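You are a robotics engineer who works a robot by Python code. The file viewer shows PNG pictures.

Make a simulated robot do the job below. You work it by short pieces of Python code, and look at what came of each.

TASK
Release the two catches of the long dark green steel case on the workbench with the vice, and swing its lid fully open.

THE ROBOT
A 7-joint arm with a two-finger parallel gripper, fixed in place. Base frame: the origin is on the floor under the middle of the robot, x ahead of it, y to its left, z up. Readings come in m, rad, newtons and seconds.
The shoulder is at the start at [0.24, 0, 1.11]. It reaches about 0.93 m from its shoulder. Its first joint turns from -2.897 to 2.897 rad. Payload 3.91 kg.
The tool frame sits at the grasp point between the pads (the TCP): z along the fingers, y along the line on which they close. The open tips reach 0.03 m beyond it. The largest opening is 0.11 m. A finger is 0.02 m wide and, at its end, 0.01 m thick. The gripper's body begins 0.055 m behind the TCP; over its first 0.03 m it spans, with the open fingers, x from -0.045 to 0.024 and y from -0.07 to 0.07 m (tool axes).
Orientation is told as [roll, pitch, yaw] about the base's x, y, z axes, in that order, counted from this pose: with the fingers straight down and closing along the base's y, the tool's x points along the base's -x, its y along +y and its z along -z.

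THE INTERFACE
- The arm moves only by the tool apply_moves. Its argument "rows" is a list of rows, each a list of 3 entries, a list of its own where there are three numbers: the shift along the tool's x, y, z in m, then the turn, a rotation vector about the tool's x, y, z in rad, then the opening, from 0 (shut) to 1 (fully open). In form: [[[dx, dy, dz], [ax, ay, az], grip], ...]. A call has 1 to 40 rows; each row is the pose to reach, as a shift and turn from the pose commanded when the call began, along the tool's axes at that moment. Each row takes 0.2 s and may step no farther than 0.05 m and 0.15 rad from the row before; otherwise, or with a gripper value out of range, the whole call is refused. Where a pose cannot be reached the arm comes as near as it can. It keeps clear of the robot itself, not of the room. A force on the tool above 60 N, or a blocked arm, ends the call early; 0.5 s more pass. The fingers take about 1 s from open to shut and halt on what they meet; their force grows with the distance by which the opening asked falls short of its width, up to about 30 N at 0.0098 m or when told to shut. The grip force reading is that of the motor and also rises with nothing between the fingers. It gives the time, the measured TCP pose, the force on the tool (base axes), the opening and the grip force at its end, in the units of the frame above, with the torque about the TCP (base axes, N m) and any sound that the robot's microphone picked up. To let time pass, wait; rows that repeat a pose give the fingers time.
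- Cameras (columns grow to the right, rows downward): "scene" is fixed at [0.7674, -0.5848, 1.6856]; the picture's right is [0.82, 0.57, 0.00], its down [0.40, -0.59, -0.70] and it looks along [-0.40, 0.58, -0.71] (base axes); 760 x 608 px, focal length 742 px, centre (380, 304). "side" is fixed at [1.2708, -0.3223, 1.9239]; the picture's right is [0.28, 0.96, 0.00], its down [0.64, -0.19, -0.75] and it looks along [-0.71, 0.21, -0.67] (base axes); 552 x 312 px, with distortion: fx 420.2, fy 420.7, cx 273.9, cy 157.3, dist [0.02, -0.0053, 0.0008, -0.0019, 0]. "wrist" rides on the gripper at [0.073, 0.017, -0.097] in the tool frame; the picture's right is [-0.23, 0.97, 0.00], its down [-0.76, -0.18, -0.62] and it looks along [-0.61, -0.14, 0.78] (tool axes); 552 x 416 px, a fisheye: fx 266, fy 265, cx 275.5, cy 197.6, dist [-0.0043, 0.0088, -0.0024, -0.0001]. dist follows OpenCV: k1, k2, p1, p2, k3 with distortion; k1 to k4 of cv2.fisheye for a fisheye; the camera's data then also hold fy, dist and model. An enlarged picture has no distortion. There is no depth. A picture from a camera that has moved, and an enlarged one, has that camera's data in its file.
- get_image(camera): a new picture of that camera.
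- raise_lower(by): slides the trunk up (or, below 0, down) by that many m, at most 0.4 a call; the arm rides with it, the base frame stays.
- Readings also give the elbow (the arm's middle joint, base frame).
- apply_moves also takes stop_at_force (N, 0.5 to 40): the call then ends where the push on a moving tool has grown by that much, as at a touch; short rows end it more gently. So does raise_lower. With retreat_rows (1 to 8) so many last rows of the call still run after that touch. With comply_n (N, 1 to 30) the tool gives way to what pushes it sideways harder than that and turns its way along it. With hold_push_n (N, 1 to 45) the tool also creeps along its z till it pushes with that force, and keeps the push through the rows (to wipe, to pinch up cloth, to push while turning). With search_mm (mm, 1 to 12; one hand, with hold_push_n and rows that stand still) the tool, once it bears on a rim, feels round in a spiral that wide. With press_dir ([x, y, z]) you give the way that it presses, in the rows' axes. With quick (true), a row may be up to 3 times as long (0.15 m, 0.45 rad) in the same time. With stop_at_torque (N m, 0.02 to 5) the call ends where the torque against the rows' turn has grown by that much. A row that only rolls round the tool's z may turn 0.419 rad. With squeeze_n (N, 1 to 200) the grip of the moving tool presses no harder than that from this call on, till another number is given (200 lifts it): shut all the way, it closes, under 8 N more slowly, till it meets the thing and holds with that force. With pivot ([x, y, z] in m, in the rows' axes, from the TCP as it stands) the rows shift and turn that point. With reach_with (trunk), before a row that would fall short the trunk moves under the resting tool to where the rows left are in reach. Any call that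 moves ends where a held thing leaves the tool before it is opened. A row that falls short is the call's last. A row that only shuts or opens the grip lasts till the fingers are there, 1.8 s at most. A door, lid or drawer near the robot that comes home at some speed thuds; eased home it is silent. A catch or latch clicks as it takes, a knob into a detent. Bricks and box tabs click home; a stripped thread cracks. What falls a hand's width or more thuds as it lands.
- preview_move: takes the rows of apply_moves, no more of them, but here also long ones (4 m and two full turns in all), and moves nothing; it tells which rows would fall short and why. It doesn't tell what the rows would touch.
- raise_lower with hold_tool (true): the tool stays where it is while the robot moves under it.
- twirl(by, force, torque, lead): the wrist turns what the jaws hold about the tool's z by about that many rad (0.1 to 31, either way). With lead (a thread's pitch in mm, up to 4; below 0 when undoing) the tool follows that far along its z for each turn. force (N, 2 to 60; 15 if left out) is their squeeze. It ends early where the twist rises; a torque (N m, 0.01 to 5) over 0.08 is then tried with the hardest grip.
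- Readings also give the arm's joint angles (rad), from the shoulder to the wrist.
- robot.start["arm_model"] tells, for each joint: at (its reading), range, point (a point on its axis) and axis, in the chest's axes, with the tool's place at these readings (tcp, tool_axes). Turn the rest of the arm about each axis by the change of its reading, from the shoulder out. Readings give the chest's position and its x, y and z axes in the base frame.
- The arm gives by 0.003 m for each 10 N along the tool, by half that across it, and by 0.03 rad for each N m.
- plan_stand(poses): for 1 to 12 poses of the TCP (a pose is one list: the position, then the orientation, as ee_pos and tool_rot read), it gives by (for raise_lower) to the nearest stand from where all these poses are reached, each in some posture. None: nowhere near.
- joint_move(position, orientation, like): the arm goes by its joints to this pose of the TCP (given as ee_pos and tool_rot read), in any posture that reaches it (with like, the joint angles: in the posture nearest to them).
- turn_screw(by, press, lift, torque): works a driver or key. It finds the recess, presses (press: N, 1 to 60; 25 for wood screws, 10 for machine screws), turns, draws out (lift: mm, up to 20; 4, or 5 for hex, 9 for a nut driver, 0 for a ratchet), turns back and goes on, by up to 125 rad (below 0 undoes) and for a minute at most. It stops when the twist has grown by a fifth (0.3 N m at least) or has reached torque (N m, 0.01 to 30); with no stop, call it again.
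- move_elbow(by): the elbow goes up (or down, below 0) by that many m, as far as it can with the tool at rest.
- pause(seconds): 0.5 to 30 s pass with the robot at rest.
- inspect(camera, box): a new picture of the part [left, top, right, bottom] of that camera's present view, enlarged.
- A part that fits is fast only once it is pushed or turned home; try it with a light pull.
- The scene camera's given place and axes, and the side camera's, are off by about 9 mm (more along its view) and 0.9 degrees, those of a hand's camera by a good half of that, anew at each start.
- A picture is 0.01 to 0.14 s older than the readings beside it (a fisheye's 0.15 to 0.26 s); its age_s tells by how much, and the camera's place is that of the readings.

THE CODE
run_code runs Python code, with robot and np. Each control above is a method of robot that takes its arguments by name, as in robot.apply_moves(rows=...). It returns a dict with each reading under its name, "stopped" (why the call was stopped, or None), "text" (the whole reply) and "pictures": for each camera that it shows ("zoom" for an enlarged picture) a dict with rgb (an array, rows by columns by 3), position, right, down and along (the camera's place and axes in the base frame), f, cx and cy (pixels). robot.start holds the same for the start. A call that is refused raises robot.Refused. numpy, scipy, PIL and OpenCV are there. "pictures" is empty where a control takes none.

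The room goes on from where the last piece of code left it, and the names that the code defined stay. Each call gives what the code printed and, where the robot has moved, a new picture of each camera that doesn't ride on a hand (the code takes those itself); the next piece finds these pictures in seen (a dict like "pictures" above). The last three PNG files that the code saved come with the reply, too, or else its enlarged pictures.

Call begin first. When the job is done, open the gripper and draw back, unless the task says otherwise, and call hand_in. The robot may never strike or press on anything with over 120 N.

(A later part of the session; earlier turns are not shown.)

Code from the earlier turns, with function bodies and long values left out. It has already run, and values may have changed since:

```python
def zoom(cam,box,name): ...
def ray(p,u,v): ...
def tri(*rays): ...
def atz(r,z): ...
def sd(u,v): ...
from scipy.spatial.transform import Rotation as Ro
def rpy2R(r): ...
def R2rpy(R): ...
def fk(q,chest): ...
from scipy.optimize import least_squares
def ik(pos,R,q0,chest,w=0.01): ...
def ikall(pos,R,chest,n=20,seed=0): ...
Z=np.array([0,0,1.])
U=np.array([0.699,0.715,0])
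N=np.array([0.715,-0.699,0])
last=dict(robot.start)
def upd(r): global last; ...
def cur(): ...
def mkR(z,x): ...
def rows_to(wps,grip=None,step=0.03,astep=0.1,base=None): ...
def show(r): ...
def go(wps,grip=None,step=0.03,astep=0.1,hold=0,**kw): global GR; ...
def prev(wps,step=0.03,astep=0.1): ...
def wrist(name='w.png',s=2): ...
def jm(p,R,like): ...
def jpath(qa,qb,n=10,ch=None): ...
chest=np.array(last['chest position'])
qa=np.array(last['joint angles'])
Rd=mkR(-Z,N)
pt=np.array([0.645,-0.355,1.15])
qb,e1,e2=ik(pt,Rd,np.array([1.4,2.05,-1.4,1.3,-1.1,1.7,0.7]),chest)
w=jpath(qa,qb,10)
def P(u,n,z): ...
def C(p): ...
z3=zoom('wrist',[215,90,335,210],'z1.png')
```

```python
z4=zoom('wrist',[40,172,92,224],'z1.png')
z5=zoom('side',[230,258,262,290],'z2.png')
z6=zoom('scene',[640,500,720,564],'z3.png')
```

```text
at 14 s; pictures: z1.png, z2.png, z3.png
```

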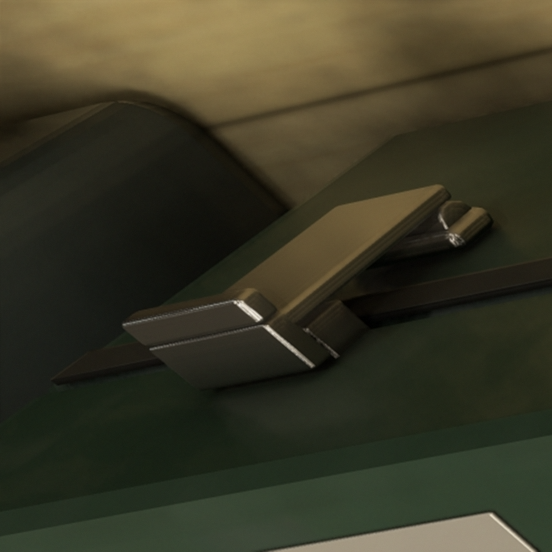

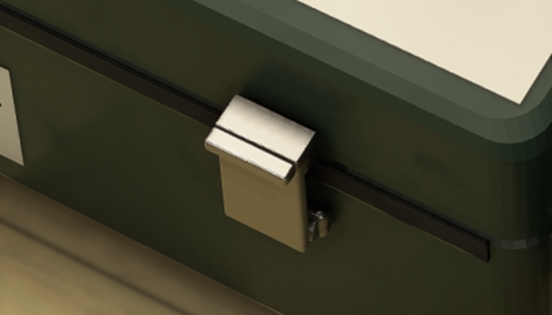

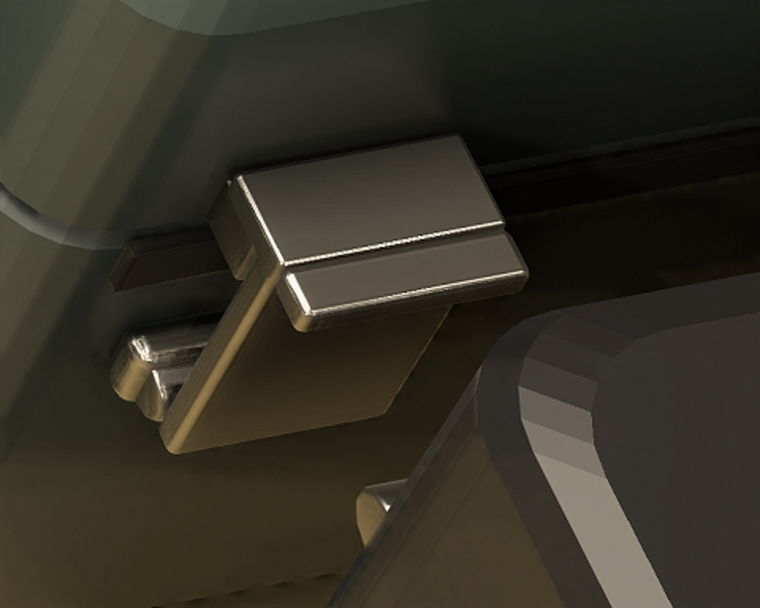

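```python
def proj(p,X):
    d=np.array(X)-p['position'];x,y,z=d@p['right'],d@p['down'],d@p['along']
    if p.get('model')=='fisheye':
        r=np.hypot(x,y);t=np.arctan2(r,z);k=p['dist'];td=t*(1+k[0]*t**2+k[1]*t**4+k[2]*t**6+k[3]*t**8)
        return np.array([p['cx']+p['f']*td*x/r,p['cy']+p['fy']*td*y/r])
    return np.array([p['cx']+p['f']*x/z,p['cy']+p.get('fy',p['f'])*y/z])
def zoomat(X,name,h=45,cam='wrist'):
    p=robot.get_image(camera=cam)['pictures'][cam]
    c=np.round(proj(p,X)).astype(int)
    z=zoom(cam,[int(c[0]-h),int(c[1]-h),int(c[0]+h),int(c[1]+h)],name)
    z['tcp']=cur()
    return z
cL=P(0.063,0.648,1.005)
z3['tcp']=cur()
go([(P(0.12,0.665,1.10),mkR(-Z,N*0.7+U*0.7))],hold=4)
z7=zoomat(cL,'z1.png',40)
go([(P(0.02,0.665,1.10),mkR(-Z,N*0.7-U*0.7))],hold=4)
z8=zoomat(cL,'z2.png',40)
w4=wrist()
```

```text
stop None | pos [ 0.5587 -0.3785  1.1013] rpy [ 0.001  0.002 -3.135] F [0.4, -0.5, -1.0] T [0.02, 0.02, -0.01] w 0.1098 gf 0.1 
   q [1.759, 1.841, -1.306, 1.686, -1.264, 1.789, -0.012] elbow [0.2102, -0.342, 1.2162] chest [0.1397, 0.0013, 1.1113]
   > mean force: [-0.34, 0.27, -0.19]
   > joints allow a turn about the tool's z of: [1.047, -2.967]
stop None | pos [ 0.4876 -0.4517  1.0993] rpy [ 0.003 -0.001  1.58 ] F [0.0, 1.0, 0.5] T [0.0, 0.02, -0.03] w 0.1098 gf 0.1 
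   q [1.927, 1.925, -1.403, 1.604, -1.208, 1.719, 1.295] elbow [0.1565, -0.3269, 1.2411] chest [0.1398, -0.0, 1.1089]
   > mean force: [-0.06, 0.0, 0.18]
   > joints allow a turn about the tool's z of: [0.175, -4.363]
at 20 s; pictures: scene, side, z1.png, z2.png, w.png
```

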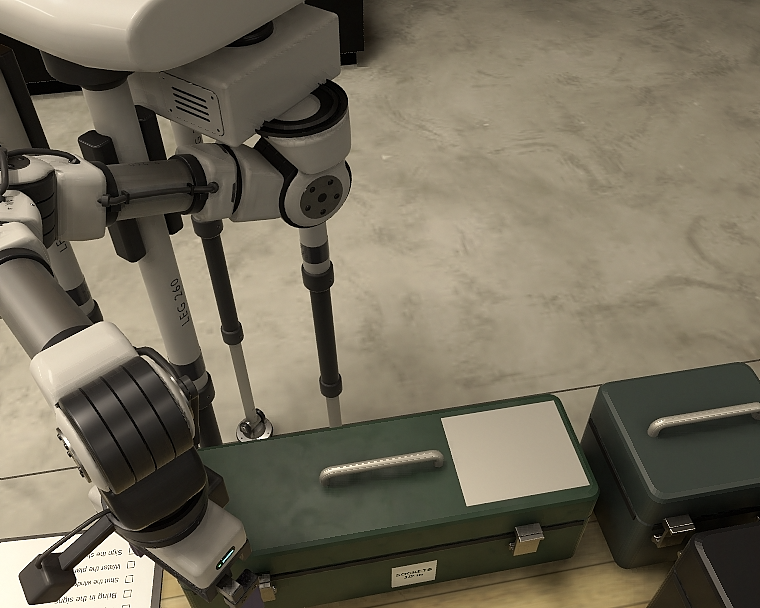

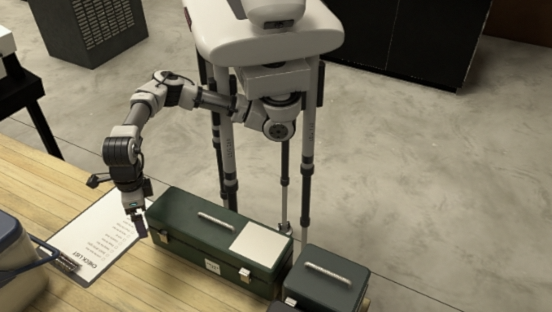

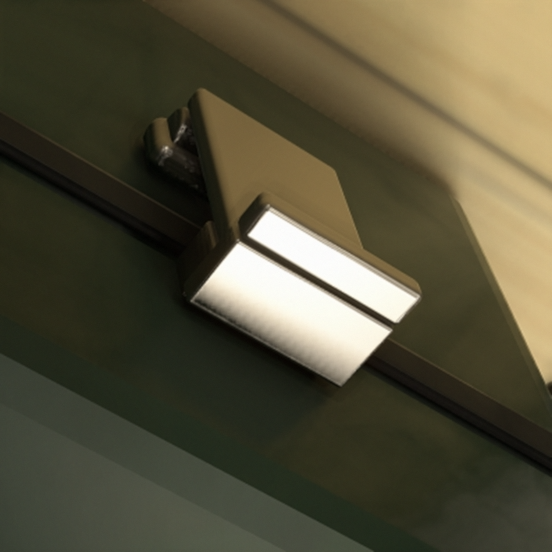

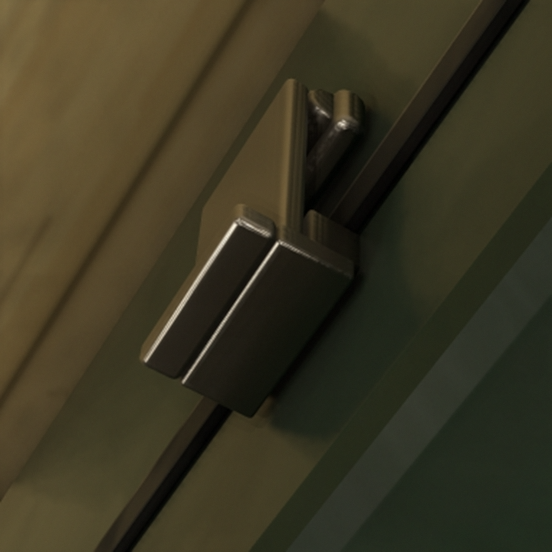

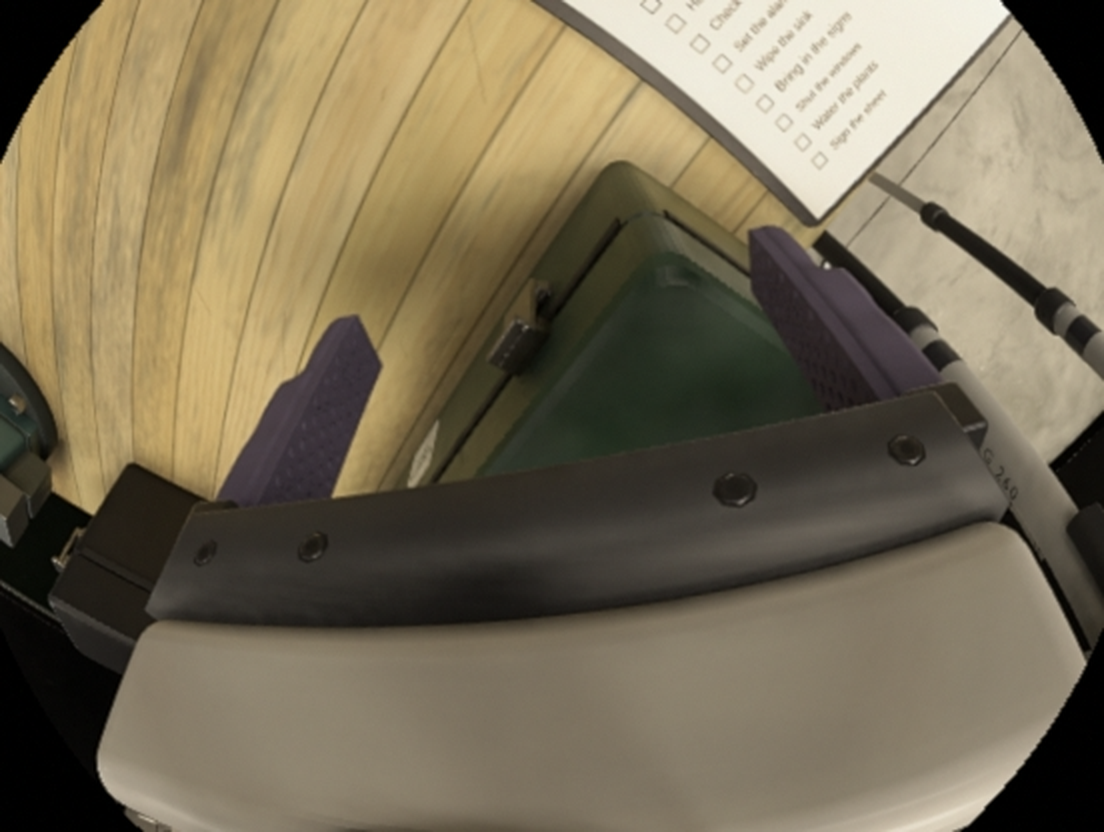

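```python
obs={'hookback+':[(z3,244,359),(z7,191,301),(z8,252,417)],
'hookback-':[(z3,371,333),(z7,341,386),(z8,353,277)],
'hookfront+':[(z3,229,313),(z7,238,240),(z8,182,383)],
'hookfront-':[(z3,362,286),(z7,391,329),(z8,279,241)],
'lip+':[(z3,224,286),(z7,268,206),(z8,144,362)],
'lip-':[(z3,354,258),(z7,421,295),(z8,238,221)],
'bot+':[(z3,234,211),(z7,201,88),(z8,203,208)],
'bot-':[(z3,350,187),(z7,335,169),(z8,291,79)]}
for k,o in obs.items():
    X,e=tri(*[ray(*a) for a in o]);print(k,C(X),np.round(e,4))
p,R=cur()
for x in (0.01,-0.01):
    for y in (0.0549,-0.0549):
        print(x,y,proj(w4,p+R@np.array([x,y,0.03]))*2)
print(R.T@(w4['position']-p),R.T@w4['right'],R.T@w4['down'],R.T@w4['along'])
zf1=zoom('wrist',[350,95,430,175],'z1.png');zf2=zoom('wrist',[130,135,210,215],'z2.png')
```

```text
hookback+ [0.0751 0.6448 1.0171] [0.0004 0.0013 0.0009]
hookback- [0.051  0.6447 1.0167] [0.0004 0.0012 0.0008]
hookfront+ [0.0753 0.6547 1.0168] [0.0005 0.0013 0.0008]
hookfront- [0.0512 0.6547 1.0168] [0.0005 0.0013 0.0008]
lip+ [0.075  0.6602 1.0167] [0.0005 0.0013 0.0008]
lip- [0.0514 0.6603 1.0168] [0.0005 0.0014 0.001 ]
bot+ [0.0753 0.6549 0.9741] [0.0005 0.0011 0.0009]
bot- [0.051  0.6547 0.9741] [0.0004 0.0015 0.0011]
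0.01 0.0549 [742.6886 250.616 ]
0.01 -0.0549 [359.9737 329.4197]
-0.01 0.0549 [745.3883 313.4088]
-0.01 -0.0549 [386.0523 382.2533]
[ 0.0724  0.0167 -0.0975] [-0.2263  0.9741 -0.0012] [-0.7616 -0.1776 -0.6232] [-0.6072 -0.1401  0.7821]
at 20 s; pictures: z1.png, z2.png
```

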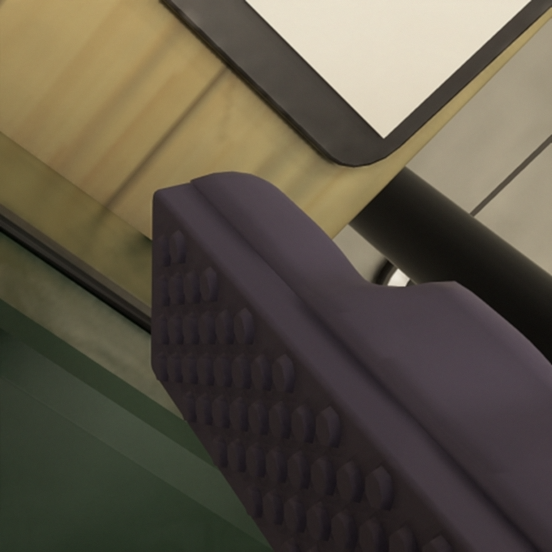

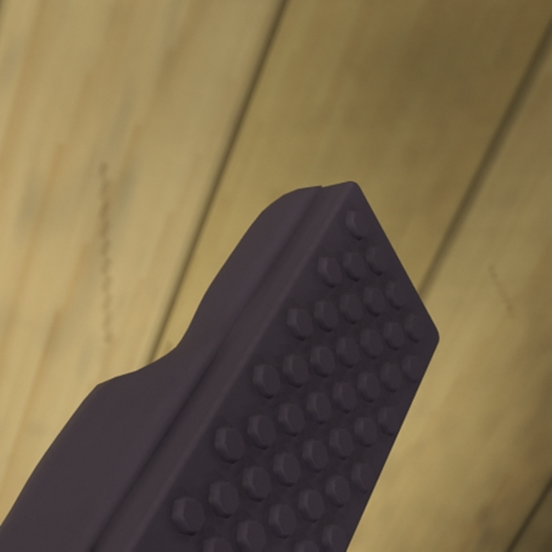

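```python
zf1['tcp']=cur();zf2['tcp']=cur()
def corr(pic,x):
    q=dict(pic);A=np.c_[pic['right'],pic['down'],pic['along']]
    q['position']=pic['position']+A@x[:3]
    B=A@Ro.from_rotvec(x[3:6]).as_matrix()
    q['right'],q['down'],q['along']=B.T
    return q
tips=[(zf1,152,191,[0.01,0.0549,0.03]),(zf1,152,370,[-0.01,0.0549,0.03]),(zf2,356,180,[0.01,-0.0549,0.03]),(zf2,440,338,[-0.01,-0.0549,0.03])]
keys=list(obs)
def fit(wt=1.0):
    X0=np.array([tri(*[ray(*a) for a in obs[k]])[0] for k in keys])
    def f(v):
        x=v[:6];Xs=v[8:].reshape(-1,3);res=[x[:3]/0.004,x[3:6]/0.007,[v[6]/0.002,v[7]/0.001]]
        for k,X in zip(keys,Xs):
            for pic,a,b in obs[k]:
                o,d=ray(corr(pic,x),a,b);res.append(np.cross(X-o,d)/0.001)
        for pic,a,b,t in tips:
            p,R=pic['tcp'];t=np.array(t)+np.array([np.sign(t[0])*v[6],0,v[7]])
            o,d=ray(corr(pic,x),a,b);res.append(wt*np.cross(p+R@t-o,d)/0.0006)
        return np.concatenate(res)
    s=least_squares(f,np.r_[np.zeros(8),X0.ravel()]);return s
for wt in (0,1):
    s=fit(wt);print(s.x[:8],s.cost)
    for k,X in zip(keys,s.x[8:].reshape(-1,3)):print(k,C(X))
XC=s.x[:6]
```

```text
[-0.0011  0.0001  0.0001 -0.0015 -0.0017  0.0014 -0.      0.    ] 1.6800864681047072
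hookback+ [0.0764 0.645  1.0176]
hookback- [0.0524 0.6447 1.0171]
hookfront+ [0.0766 0.6548 1.0173]
hookfront- [0.0525 0.6547 1.0172]
lip+ [0.0763 0.6603 1.0172]
lip- [0.0527 0.6603 1.0172]
bot+ [0.0766 0.655  0.9748]
bot- [0.0523 0.6547 0.9747]
[-0.0003  0.0043  0.0039 -0.0029 -0.002   0.0049 -0.0004 -0.    ] 3.392906278811644
hookback+ [0.0758 0.6436 1.0249]
hookback- [0.0528 0.6433 1.0245]
hookfront+ [0.076  0.6531 1.0246]
hookfront- [0.0528 0.6529 1.0246]
lip+ [0.0756 0.6583 1.0245]
lip- [0.053  0.6583 1.0246]
bot+ [0.0759 0.6532 0.984 ]
bot- [0.0527 0.6528 0.9839]
at 20 s; pictures: none, as the robot has not moved
```

```python
go([(P(0.0644,0.662,1.10),Rd)],grip=0.0,hold=4)
go([(P(0.0644,0.662,1.07),Rd)],hold=3)
print(C(last['ee_pos']))
z9=zoomat(P(0.064,0.655,1.03),'z1.png',60)
```

```text
stop None | pos [ 0.5208 -0.4156  1.1012] rpy [0.001 0.001 2.367] F [-0.7, 0.1, 0.9] T [-0.01, 0.02, -0.01] w 0.0 gf 23.8 
   q [1.857, 1.871, -1.332, 1.66, -1.246, 1.77, 0.646] elbow [0.1752, -0.3381, 1.2225] chest [0.1398, -0.0, 1.1089]
   > mean force: [0.06, -0.35, 0.18]
   > joints allow a turn about the tool's z of: [0.873, -3.665]
stop None | pos [ 0.516  -0.4167  1.0699] rpy [0.001 0.001 2.367] F [0.6, 0.3, -0.8] T [-0.02, -0.02, 0.03] w 0.0 gf 24.2 
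   q [1.876, 1.831, -1.37, 1.707, -1.285, 1.726, 0.654] elbow [0.1705, -0.3404, 1.2093] chest [0.1398, -0.0, 1.1089]
   > mean force: [0.13, 0.06, -0.4]
   > joints allow a turn about the tool's z of: [1.396, -3.665]
[0.0627 0.6602 1.0699]
at 24 s; pictures: scene, side, z1.png
```

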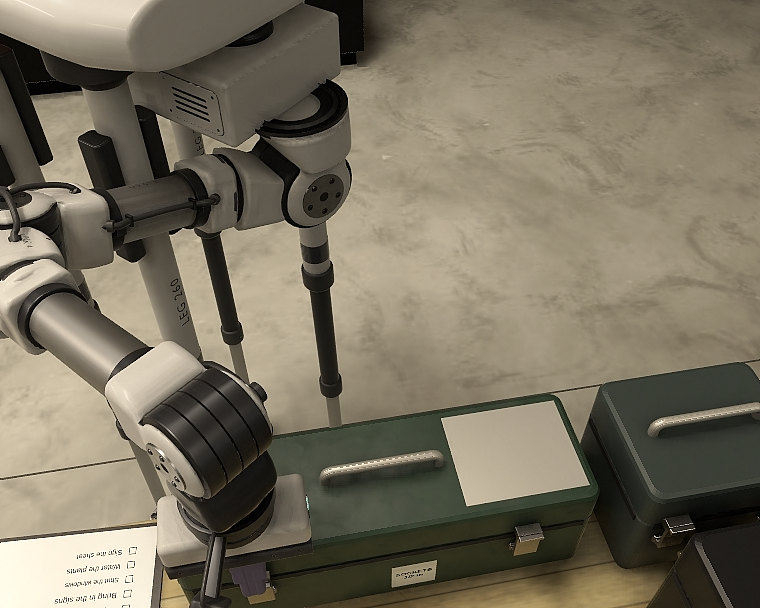

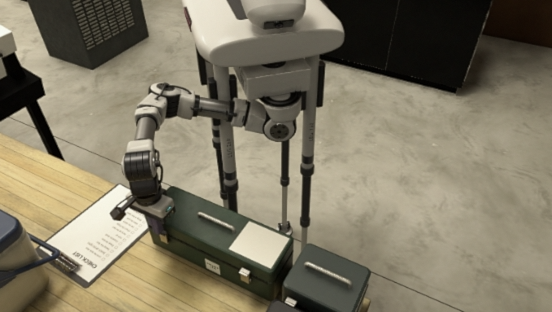

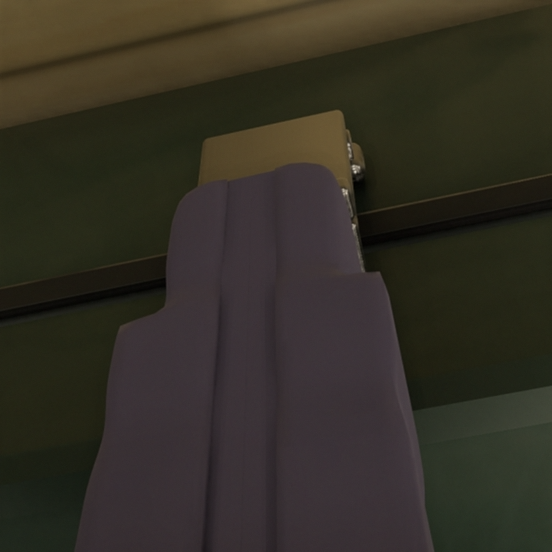

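```python
r=go([(P(0.0640,0.661,1.040),Rd)],step=0.002,stop_at_force=3)
print(C(last['ee_pos']))
r=upd(robot.pause(seconds=0.6));show(r);print(C(last['ee_pos']))
z10=zoomat(P(0.064,0.655,1.02),'z1.png',60)
```

```text
stop stopped in row 9: the force on the tool changed by as much as was asked; the commanded pose now lies on the row's line, as far along as the tool got | pos [ 0.5179 -0.4161  1.0562] rpy [ 0.002 -0.001  2.375] F [-0.6, 0.3, 0.6] T [0.03, -0.01, 0.01] w 0.0 gf 22.6 
   q [1.873, 1.815, -1.389, 1.717, -1.3, 1.71, 0.653] elbow [0.1687, -0.3418, 1.2017] chest [0.1398, -0.0, 1.1088]
   > joints allow a turn about the tool's z of: [1.396, -3.665]
   > stopped in row 9: the force on the tool changed by as much as was asked; the commanded pose now lies on the row's line, as far along as the tool got
[0.0645 0.6612 1.0562]
stop None | pos [ 0.5179 -0.4162  1.0562] rpy [ 0.002 -0.001  2.375] F [0.0, 0.5, -0.4] T [-0.02, 0.0, -0.01] w 0.0 gf 23.1 
   q [1.873, 1.815, -1.389, 1.717, -1.3, 1.71, 0.653] elbow [0.1687, -0.3418, 1.2017] chest [0.1398, -0.0, 1.1089]
   > mean force: [-0.15, -0.07, 0.19]
[0.0644 0.6612 1.0562]
at 27 s; pictures: scene, side, z1.png
```

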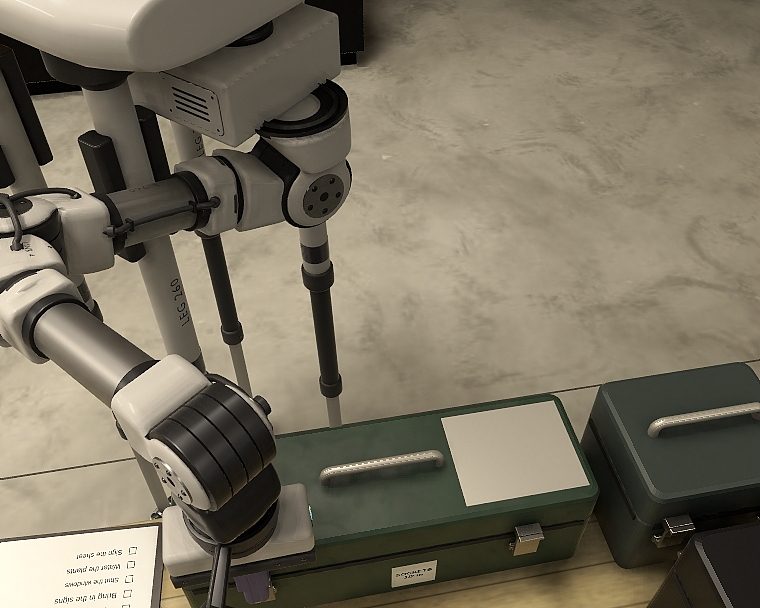

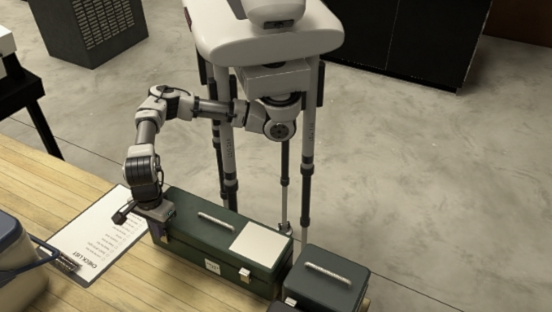

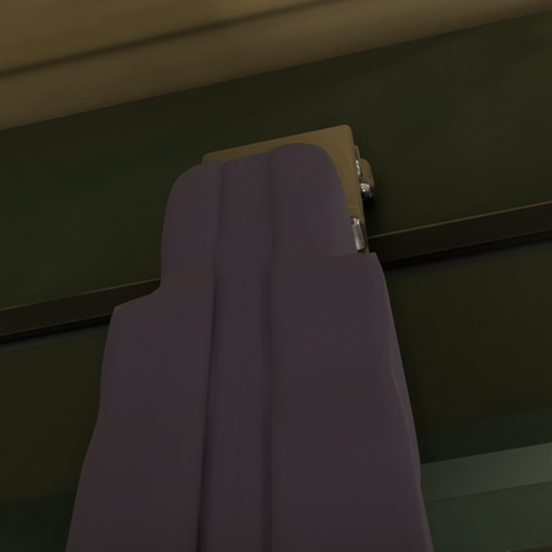

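```python
def atplane(r,nv,val):
    o,d=r;return o+d*(val-o@nv)/(d@nv)
print('barrel',C(atplane(ray(corr(z8,XC),320,108),U,0.0528)),C(atplane(ray(corr(z7,XC),181,126),U,0.076)))
print('base',C(atplane(ray(corr(z8,XC),362,120),U,0.051)))
go([(P(0.0644,0.661,1.064),Rd)],step=0.005)
go([(P(0.0644,0.6575,1.064),Rd)],grip=0.37,hold=4)
r=go([(P(0.0644,0.6575,1.041),Rd)],step=0.003,stop_at_force=4,hold=2)
print(C(last['ee_pos']))
z10=zoomat(P(0.064,0.655,1.02),'z1.png',60)
```

```text
barrel [0.0528 0.6483 0.9872] [0.076  0.6486 0.9871]
base [0.051  0.643  0.9882]
stop None | pos [ 0.5179 -0.4172  1.0637] rpy [-0.002  0.     2.363] F [0.5, 0.6, 0.3] T [0.02, 0.01, 0.0] w 0.0 gf 23.6 
   q [1.871, 1.826, -1.381, 1.707, -1.29, 1.719, 0.66] elbow [0.1713, -0.3392, 1.2035] chest [0.1398, -0.0, 1.1089]
   > joints allow a turn about the tool's z of: [1.396, -3.665]
stop None | pos [ 0.5157 -0.4139  1.0659] rpy [0.    0.001 2.371] F [-0.1, 0.7, 0.3] T [0.02, 0.0, 0.02] w 0.0399 gf 0.2 
   q [1.883, 1.826, -1.374, 1.726, -1.285, 1.721, 0.658] elbow [0.1666, -0.3421, 1.2099] chest [0.1398, -0.0, 1.1089]
   > mean force: [-0.19, 0.03, -0.11]
   > joints allow a turn about the tool's z of: [1.222, -3.665]
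stop None | pos [ 0.5156 -0.4129  1.0396] rpy [0.    0.    2.371] F [0.0, 0.2, -0.1] T [0.02, -0.02, 0.02] w 0.0399 gf 0.1 
   q [1.89, 1.796, -1.407, 1.758, -1.318, 1.686, 0.668] elbow [0.1619, -0.3428, 1.1923] chest [0.1398, -0.0, 1.1089]
   > mean force: [-0.29, 0.19, 0.1]
   > joints allow a turn about the tool's z of: [1.745, -3.665]
[0.0652 0.6573 1.0396]
at 31 s; pictures: scene, side, z1.png
```

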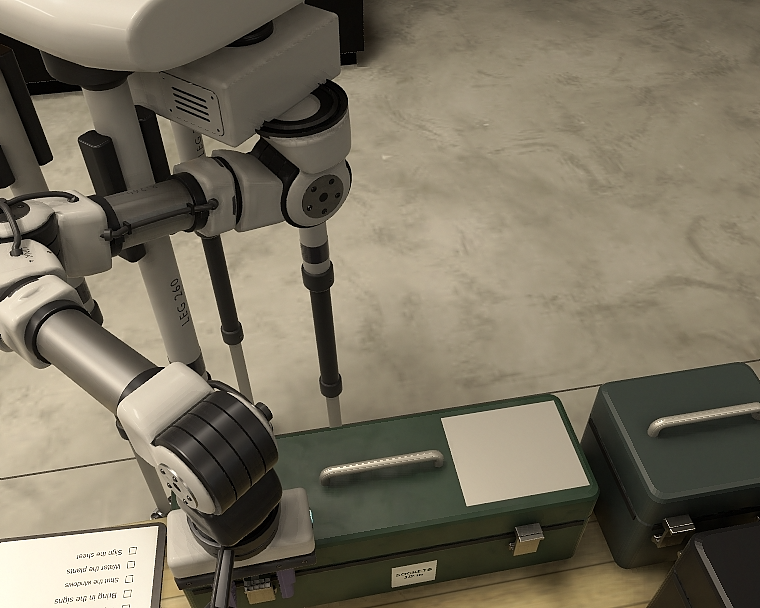

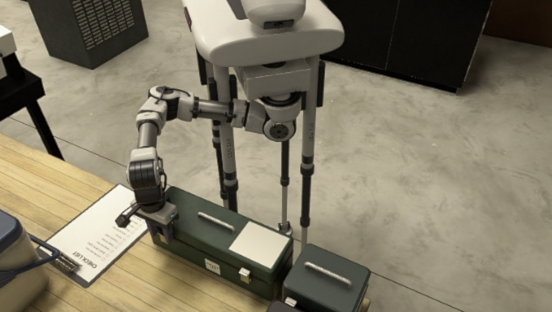

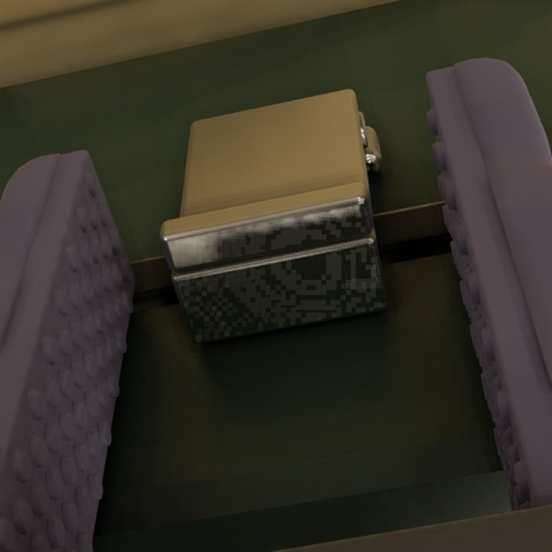

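```python
go([(P(0.0646,0.6605,1.041),Rd)],hold=2)
r=go([cur()],grip=0.0,hold=6,squeeze_n=22)
print(C(last['ee_pos']))
def rotU(a): return Ro.from_rotvec(U*a).as_matrix()
def arc(H,p,R,angs):
    return [(H+rotU(a)@(p-H),rotU(a)@R) for a in angs]
HL=P(0.0646,0.6485,0.9875)
p,R=cur()
prev(arc(HL,p,R,np.radians(np.arange(3,61,3))))
z10=zoomat(P(0.064,0.655,1.02),'z1.png',60)
```

```text
stop None | pos [ 0.5167 -0.4132  1.0424] rpy [ 0.001 -0.003  2.364] F [0.0, 0.3, -0.1] T [0.0, -0.01, -0.03] w 0.0399 gf 0.1 
   q [1.885, 1.798, -1.408, 1.744, -1.318, 1.688, 0.672] elbow [0.1667, -0.3419, 1.1937] chest [0.1398, -0.0, 1.1089]
   > mean force: [0.12, -0.03, 0.37]
   > joints allow a turn about the tool's z of: [1.745, -3.665]
stop None | pos [ 0.5172 -0.4127  1.0423] rpy [ 0.001 -0.001  2.364] F [0.8, 0.0, 0.6] T [0.0, 0.03, 0.03] w 0.0238 gf 18.0 
   q [1.883, 1.798, -1.408, 1.745, -1.318, 1.688, 0.672] elbow [0.1667, -0.3419, 1.1937] chest [0.1398, -0.0, 1.1089]
   > mean force: [0.15, 0.39, 0.01]
   > joints allow a turn about the tool's z of: [1.745, -3.665]
[0.0664 0.6583 1.0423]
would fall short: row 16, 17, 18, 19, 20 (row 16: joint 3, 6 at its end (1 is at the shoulder); short by 0.004 m and 0.07 rad; no clear posture reaches the last pose from here; it does with the tool turned by [-0.122, -0.401, -0.314] rad about the base axes; with reach_with the robot looks for a place from which the rows are in reach)
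at 34 s; pictures: scene, side, z1.png
```

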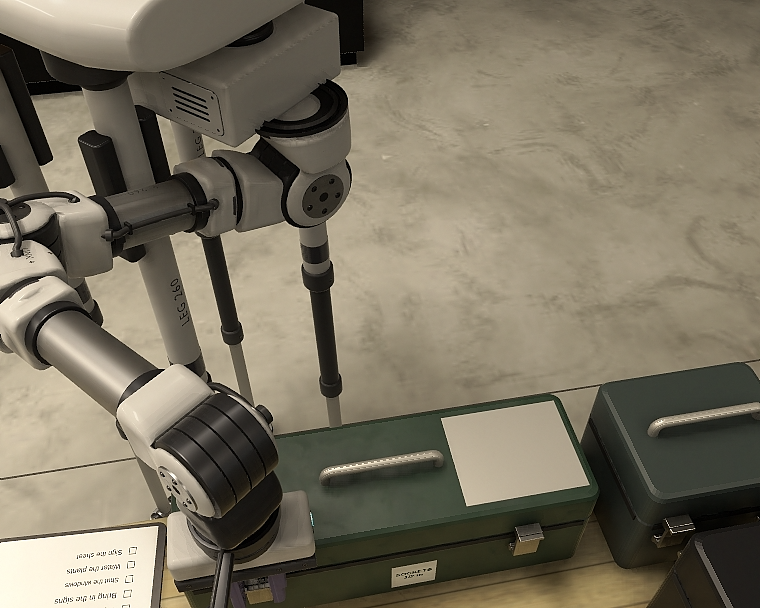

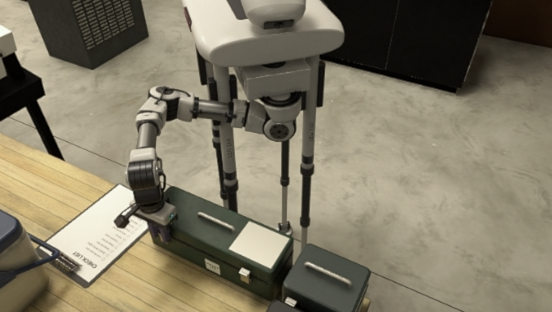

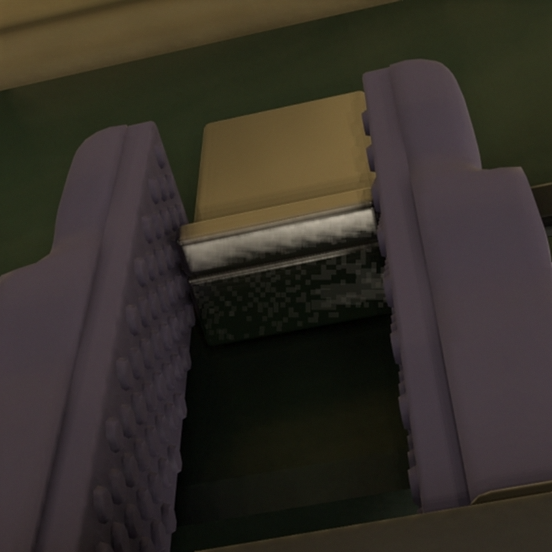

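```python
p,R=cur()
r=go(arc(HL,p,R,np.radians(np.arange(2,21,2))),stop_at_force=18,hold=2)
print(C(last['ee_pos']))
z10=zoomat(P(0.064,0.66,1.015),'z1.png',70)
z11=zoom('side',[140,212,190,255],'z2.png')
```

```text
stop None | pos [ 0.5287 -0.4271  1.0338] rpy [-0.003 -0.355  2.361] F [-1.2, -0.3, 2.2] T [0.22, 0.02, -0.05] w 0.0238 gf 17.9 
   q [1.665, 1.873, -1.627, 1.393, -1.084, 1.878, 0.527] elbow [0.2431, -0.3454, 1.2149] chest [0.1397, 0.0, 1.1091]
   > mean force: [-1.23, 1.61, 1.37]
   > joints allow a turn about the tool's z of: [0.873, -3.491]
[0.0642 0.6766 1.0338]
at 37 s; pictures: scene, side, z1.png, z2.png
```

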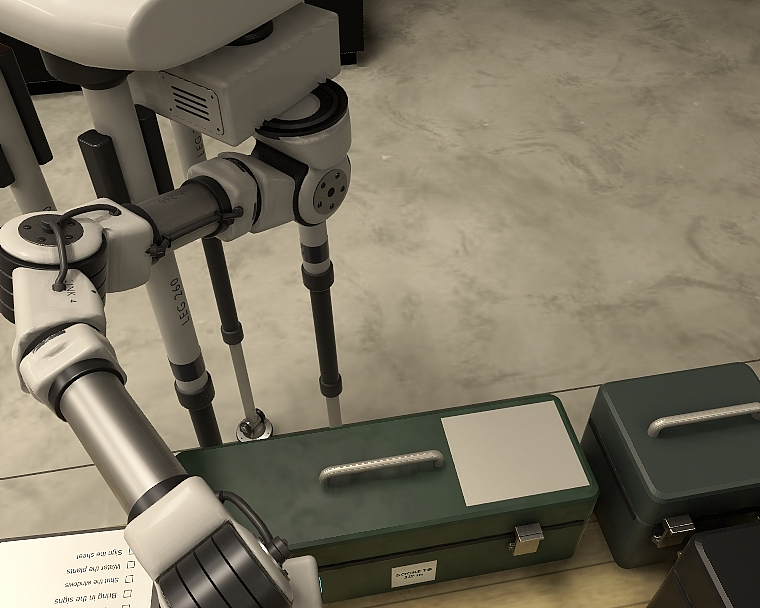

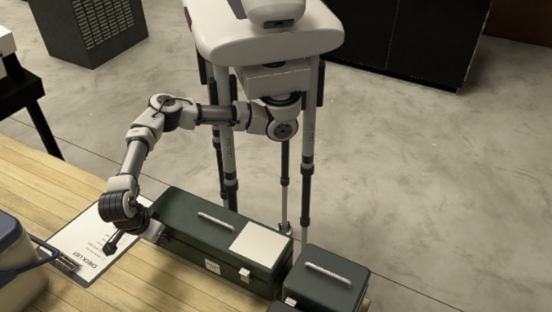

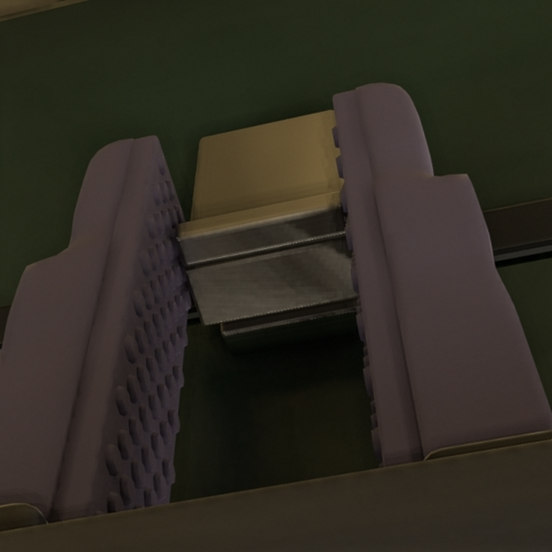

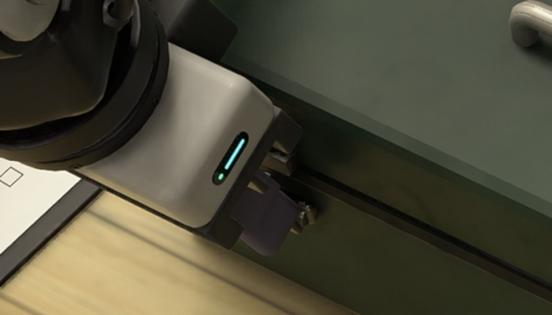

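```python
p,R=cur()
G0=HL+rotU(np.radians(20))@(N*0.0055+Z*0.033)
gt=R.T@(G0-p);print(gt)
def swing(H,gt,R,a0,a1,t1,d=3):
    n=int(np.ceil(abs(a1-a0)/d));w=[]
    for i in range(1,n+1):
        a=a0+(a1-a0)*i/n;Rt=rotU(np.radians(t1*i/n))@R
        w.append((H+rotU(np.radians(a))@(N*0.0055+Z*0.033)-Rt@gt,Rt))
    return w
r=go(swing(HL,gt,R,20,60,12),stop_at_force=12,hold=2,squeeze_n=12)
print(C(last['ee_pos']))
z10=zoomat(P(0.064,0.67,1.0),'z1.png',70)
z11=zoom('side',[135,215,185,258],'z2.png')
```

```text
[-0.005  -0.0003  0.0202]
stop None | pos [ 0.5431 -0.4403  1.0144] rpy [-0.004 -0.564  2.363] F [-0.2, 1.7, -0.5] T [0.12, -0.01, -0.11] w 0.024 gf 11.5 
   q [1.482, 1.876, -1.843, 1.126, -0.965, 1.995, 0.396] elbow [0.3023, -0.3448, 1.2132] chest [0.1399, 0.0006, 1.1104]
   > mean force: [-0.61, 2.53, 1.04]
   > joints allow a turn about the tool's z of: [1.222, -3.316]
[0.0648 0.6961 1.0144]
at 40 s; pictures: scene, side, z1.png, z2.png
```

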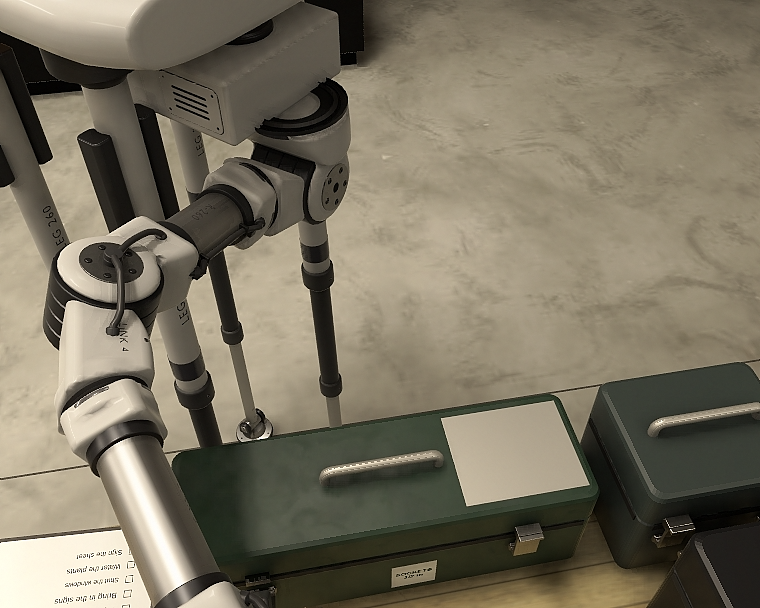

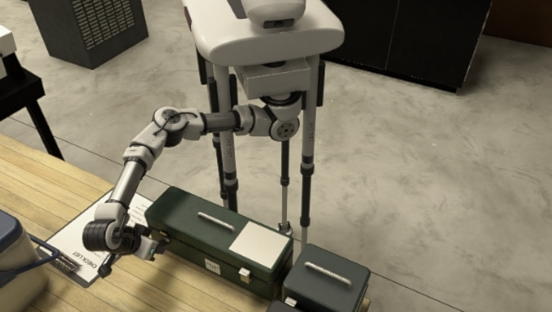

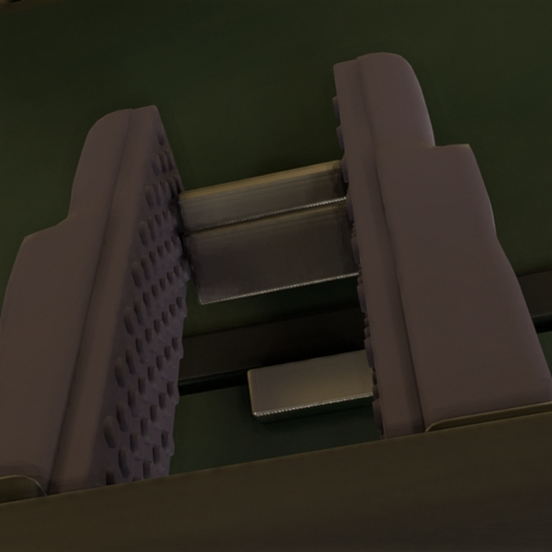

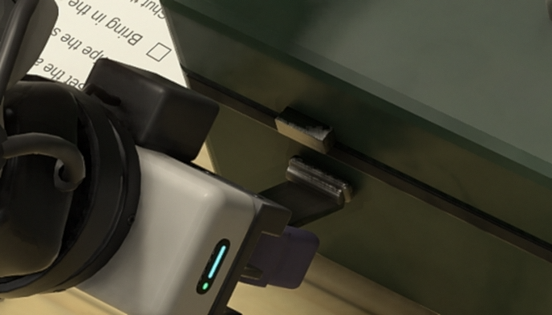

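```python
p,R=cur()
r=go(swing(HL,gt,R,60,88,0),stop_at_force=6,hold=2)
print(C(last['ee_pos']))
r=go([cur()],grip=0.4,hold=4)
p,R=cur()
go([(p-R[:,2]*0.03+Z*0.02,R),(P(0.0646,0.70,1.10),Rd)],step=0.015,hold=3)
z11=zoom('side',[135,215,185,258],'z2.png')
```

```text
stop stopped in row 4: the force on the tool changed by as much as was asked; the commanded pose now lies on the row's line, as far along as the tool got | pos [ 0.5424 -0.4405  1.0138] rpy [-0.003 -0.564  2.361] F [0.1, 0.4, 1.1] T [0.0, 0.02, 0.0] w 0.0241 gf 11.8 
   q [1.482, 1.874, -1.843, 1.124, -0.969, 1.993, 0.396] elbow [0.3057, -0.3419, 1.2102] chest [0.14, 0.0006, 1.1103]
   > joints allow a turn about the tool's z of: [1.396, -3.316]
   > stopped in row 4: the force on the tool changed by as much as was asked; the commanded pose now lies on the row's line, as far along as the tool got
[0.0642 0.6957 1.0138]
stop None | pos [ 0.5424 -0.4405  1.0139] rpy [-0.003 -0.564  2.361] F [0.5, 0.1, -0.4] T [-0.02, -0.03, 0.01] w 0.0437 gf 0.0 
   q [1.482, 1.874, -1.843, 1.124, -0.969, 1.993, 0.396] elbow [0.3057, -0.3419, 1.2102] chest [0.14, 0.0005, 1.1104]
   > mean force: [0.11, 0.02, -0.05]
   > joints allow a turn about the tool's z of: [1.396, -3.316]
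stop None | pos [ 0.5539 -0.4517  1.0589] rpy [ 0.005 -0.539  2.362] F [-0.4, 0.1, 0.3] T [0.01, 0.0, -0.02] w 0.0437 gf 0.1 
   q [1.395, 2.018, -2.023, 1.007, -0.813, 1.99, 0.281] elbow [0.3281, -0.3224, 1.253] chest [0.1402, 0.0002, 1.1097]
   > out of reach, approached as far as the arm can: row 5 (row 5: the arm would meet the robot's body; short by 0.005 m and 0.07 rad)
   > joints allow a turn about the tool's z of: [0.0, -3.316]
at 45 s; pictures: scene, side, z2.png
```

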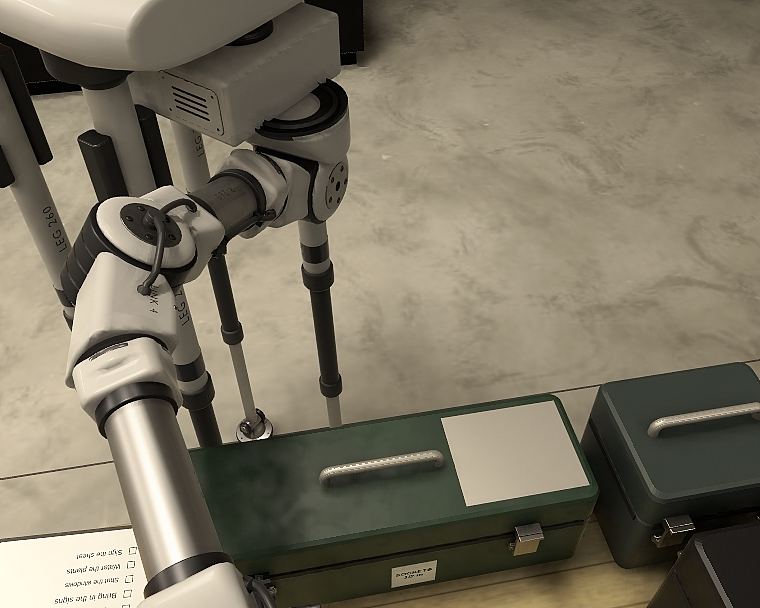

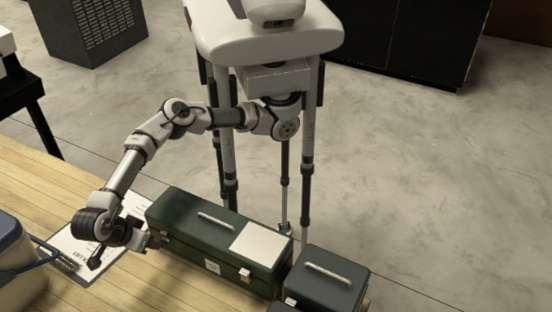

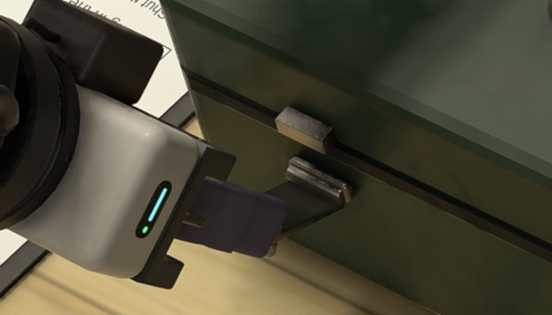

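```python
p,R=cur();print(C(p))
go([(P(0.0646,0.71,1.062),rotU(np.radians(15))@Rd)],step=0.015,astep=0.05,hold=2)
print(C(last['ee_pos']))
go([(P(0.0646,0.70,1.09),Rd)],step=0.015,astep=0.05,hold=3,grip=1.0)
print(C(last['ee_pos']))
z12=zoomat(P(0.064,0.67,1.0),'z1.png',50)
z11=zoom('side',[135,215,185,258],'z2.png')
```

```text
[0.0642 0.7118 1.0589]
stop None | pos [ 0.5538 -0.4515  1.0589] rpy [ 0.005 -0.539  2.362] F [0.0, -0.4, 0.3] T [-0.03, 0.05, 0.0] w 0.0437 gf 0.0 
   q [1.395, 2.018, -2.021, 1.007, -0.813, 1.99, 0.281] elbow [0.3281, -0.3224, 1.253] chest [0.14, 0.0003, 1.1098]
   > out of reach, approached as far as the arm can: row 2 (row 2: the arm would meet the robot's body; short by 0.001 m and 0.087 rad)
   > joints allow a turn about the tool's z of: [0.0, -3.316]
[0.0643 0.7116 1.0589]
stop None | pos [ 0.5537 -0.4515  1.0588] rpy [ 0.005 -0.539  2.362] F [-1.5, 0.2, -0.1] T [0.03, -0.01, 0.01] w 0.1099 gf 0.0 
   q [1.395, 2.018, -2.021, 1.007, -0.813, 1.99, 0.281] elbow [0.3281, -0.3224, 1.253] chest [0.14, 0.0003, 1.1098]
   > out of reach, approached as far as the arm can: row 1 (row 1: the arm would meet the robot's body; short by 0.003 m and 0.052 rad)
   > joints allow a turn about the tool's z of: [0.0, -3.316]
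[0.0642 0.7115 1.0588]
at 46 s; pictures: scene, side, z1.png, z2.png
```

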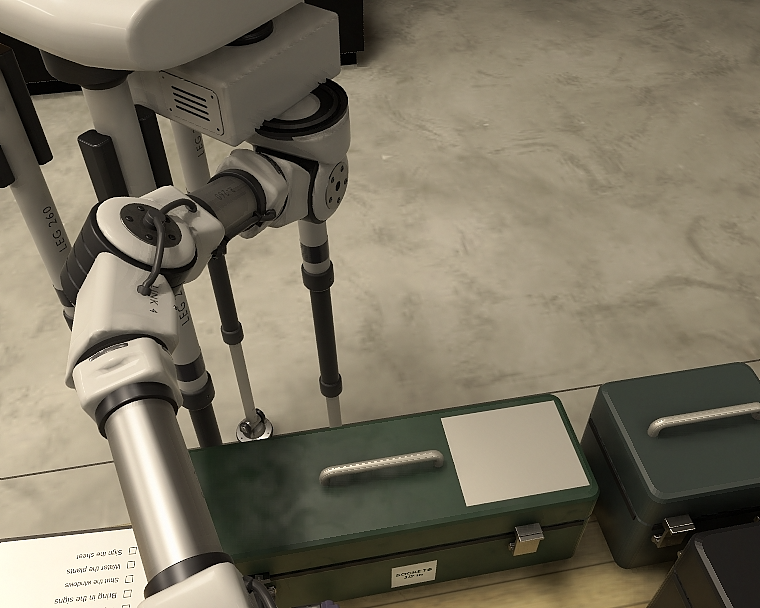

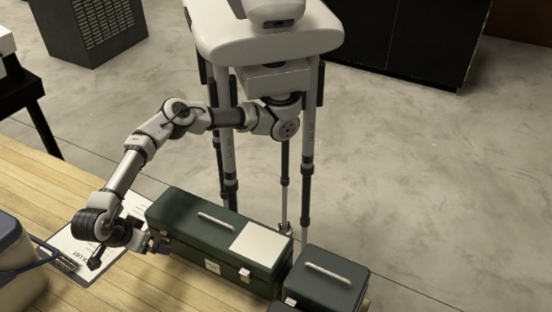

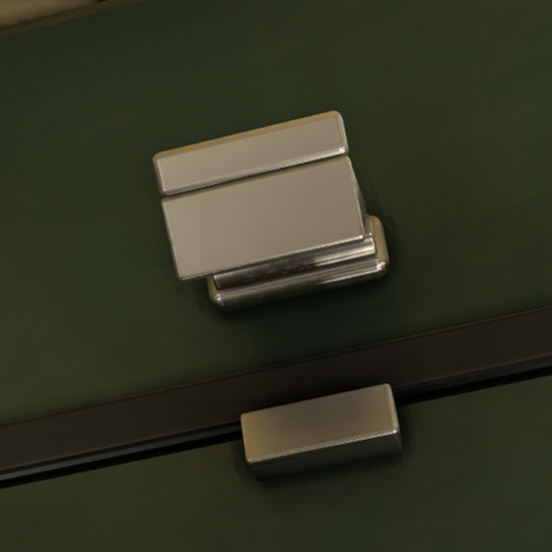

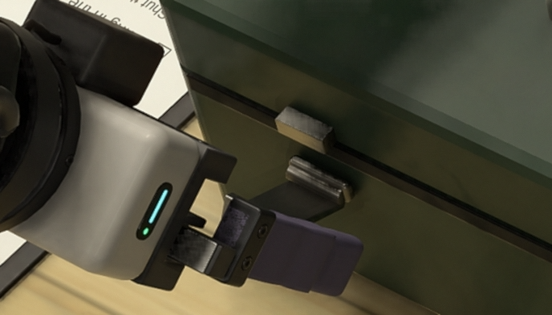

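```python
p,R=cur()
for name,w in [('down',[(p-Z*0.012,R)]),('down+straighten',[(p-Z*0.01,rotU(np.radians(-10))@R)]),('back along',[(p+R[:,2]*0.01-Z*0.01,R)]),('out+straighten',[(p+N*0.02-Z*0.005,rotU(np.radians(-15))@R)])]:
    print(name);prev(w,0.005,0.03)
```

```text
down
every row is in reach
down+straighten
would fall short: row 2, 3, 4, 5, 6 (row 2: the arm would meet the robot's body; short by 0.003 m and 0.052 rad; another posture of the arm reaches the last pose; with reach_with the robot looks for a place from which the rows are in reach)
back along
every row is in reach
out+straighten
every row is in reach
at 46 s; pictures: scene, side
```

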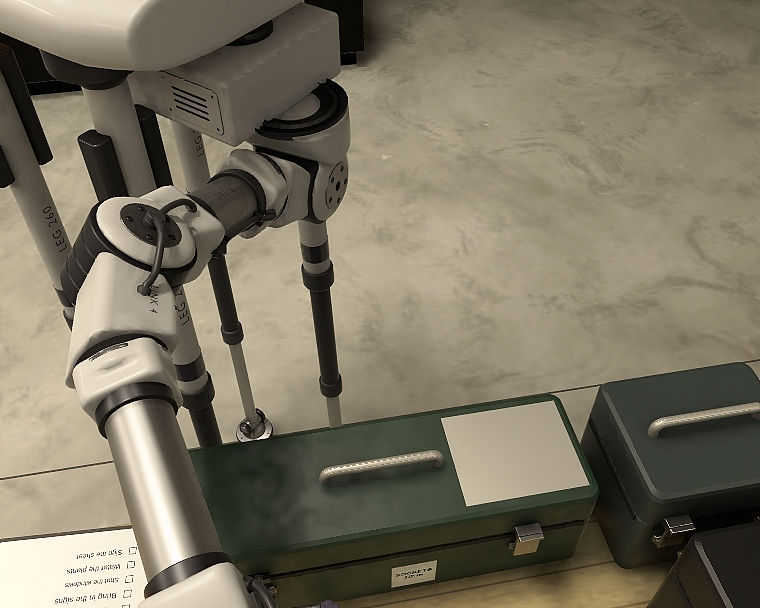

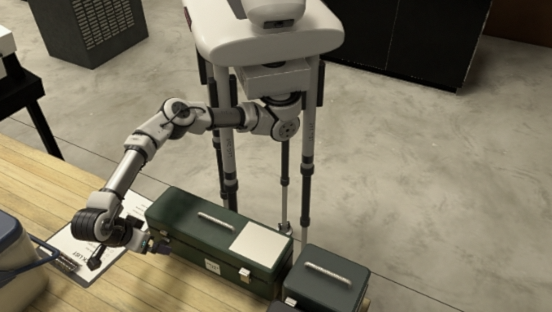

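```python
p,R=cur()
go([(p+N*0.02-Z*0.008,rotU(np.radians(-15))@R)],step=0.005,astep=0.03,hold=2)
print(C(last['ee_pos']))
w=[(P(0.0646,0.74,1.055),Rd),(P(0.0646,0.72,1.10),Rd)]
prev(w,0.015,0.05)
```

```text
stop None | pos [ 0.5671 -0.4662  1.0512] rpy [ 0.001 -0.275  2.364] F [-0.2, -0.5, 0.5] T [0.01, 0.01, 0.0] w 0.1099 gf 0.0 
   q [1.527, 1.972, -1.789, 1.171, -1.018, 1.798, 0.38] elbow [0.2889, -0.3326, 1.2456] chest [0.1403, -0.0003, 1.1116]
   > mean force: [0.71, -0.4, -0.3]
   > joints allow a turn about the tool's z of: [0.175, -3.491]
[0.0631 0.7314 1.0512]
every row is in reach
at 48 s; pictures: scene, side
```

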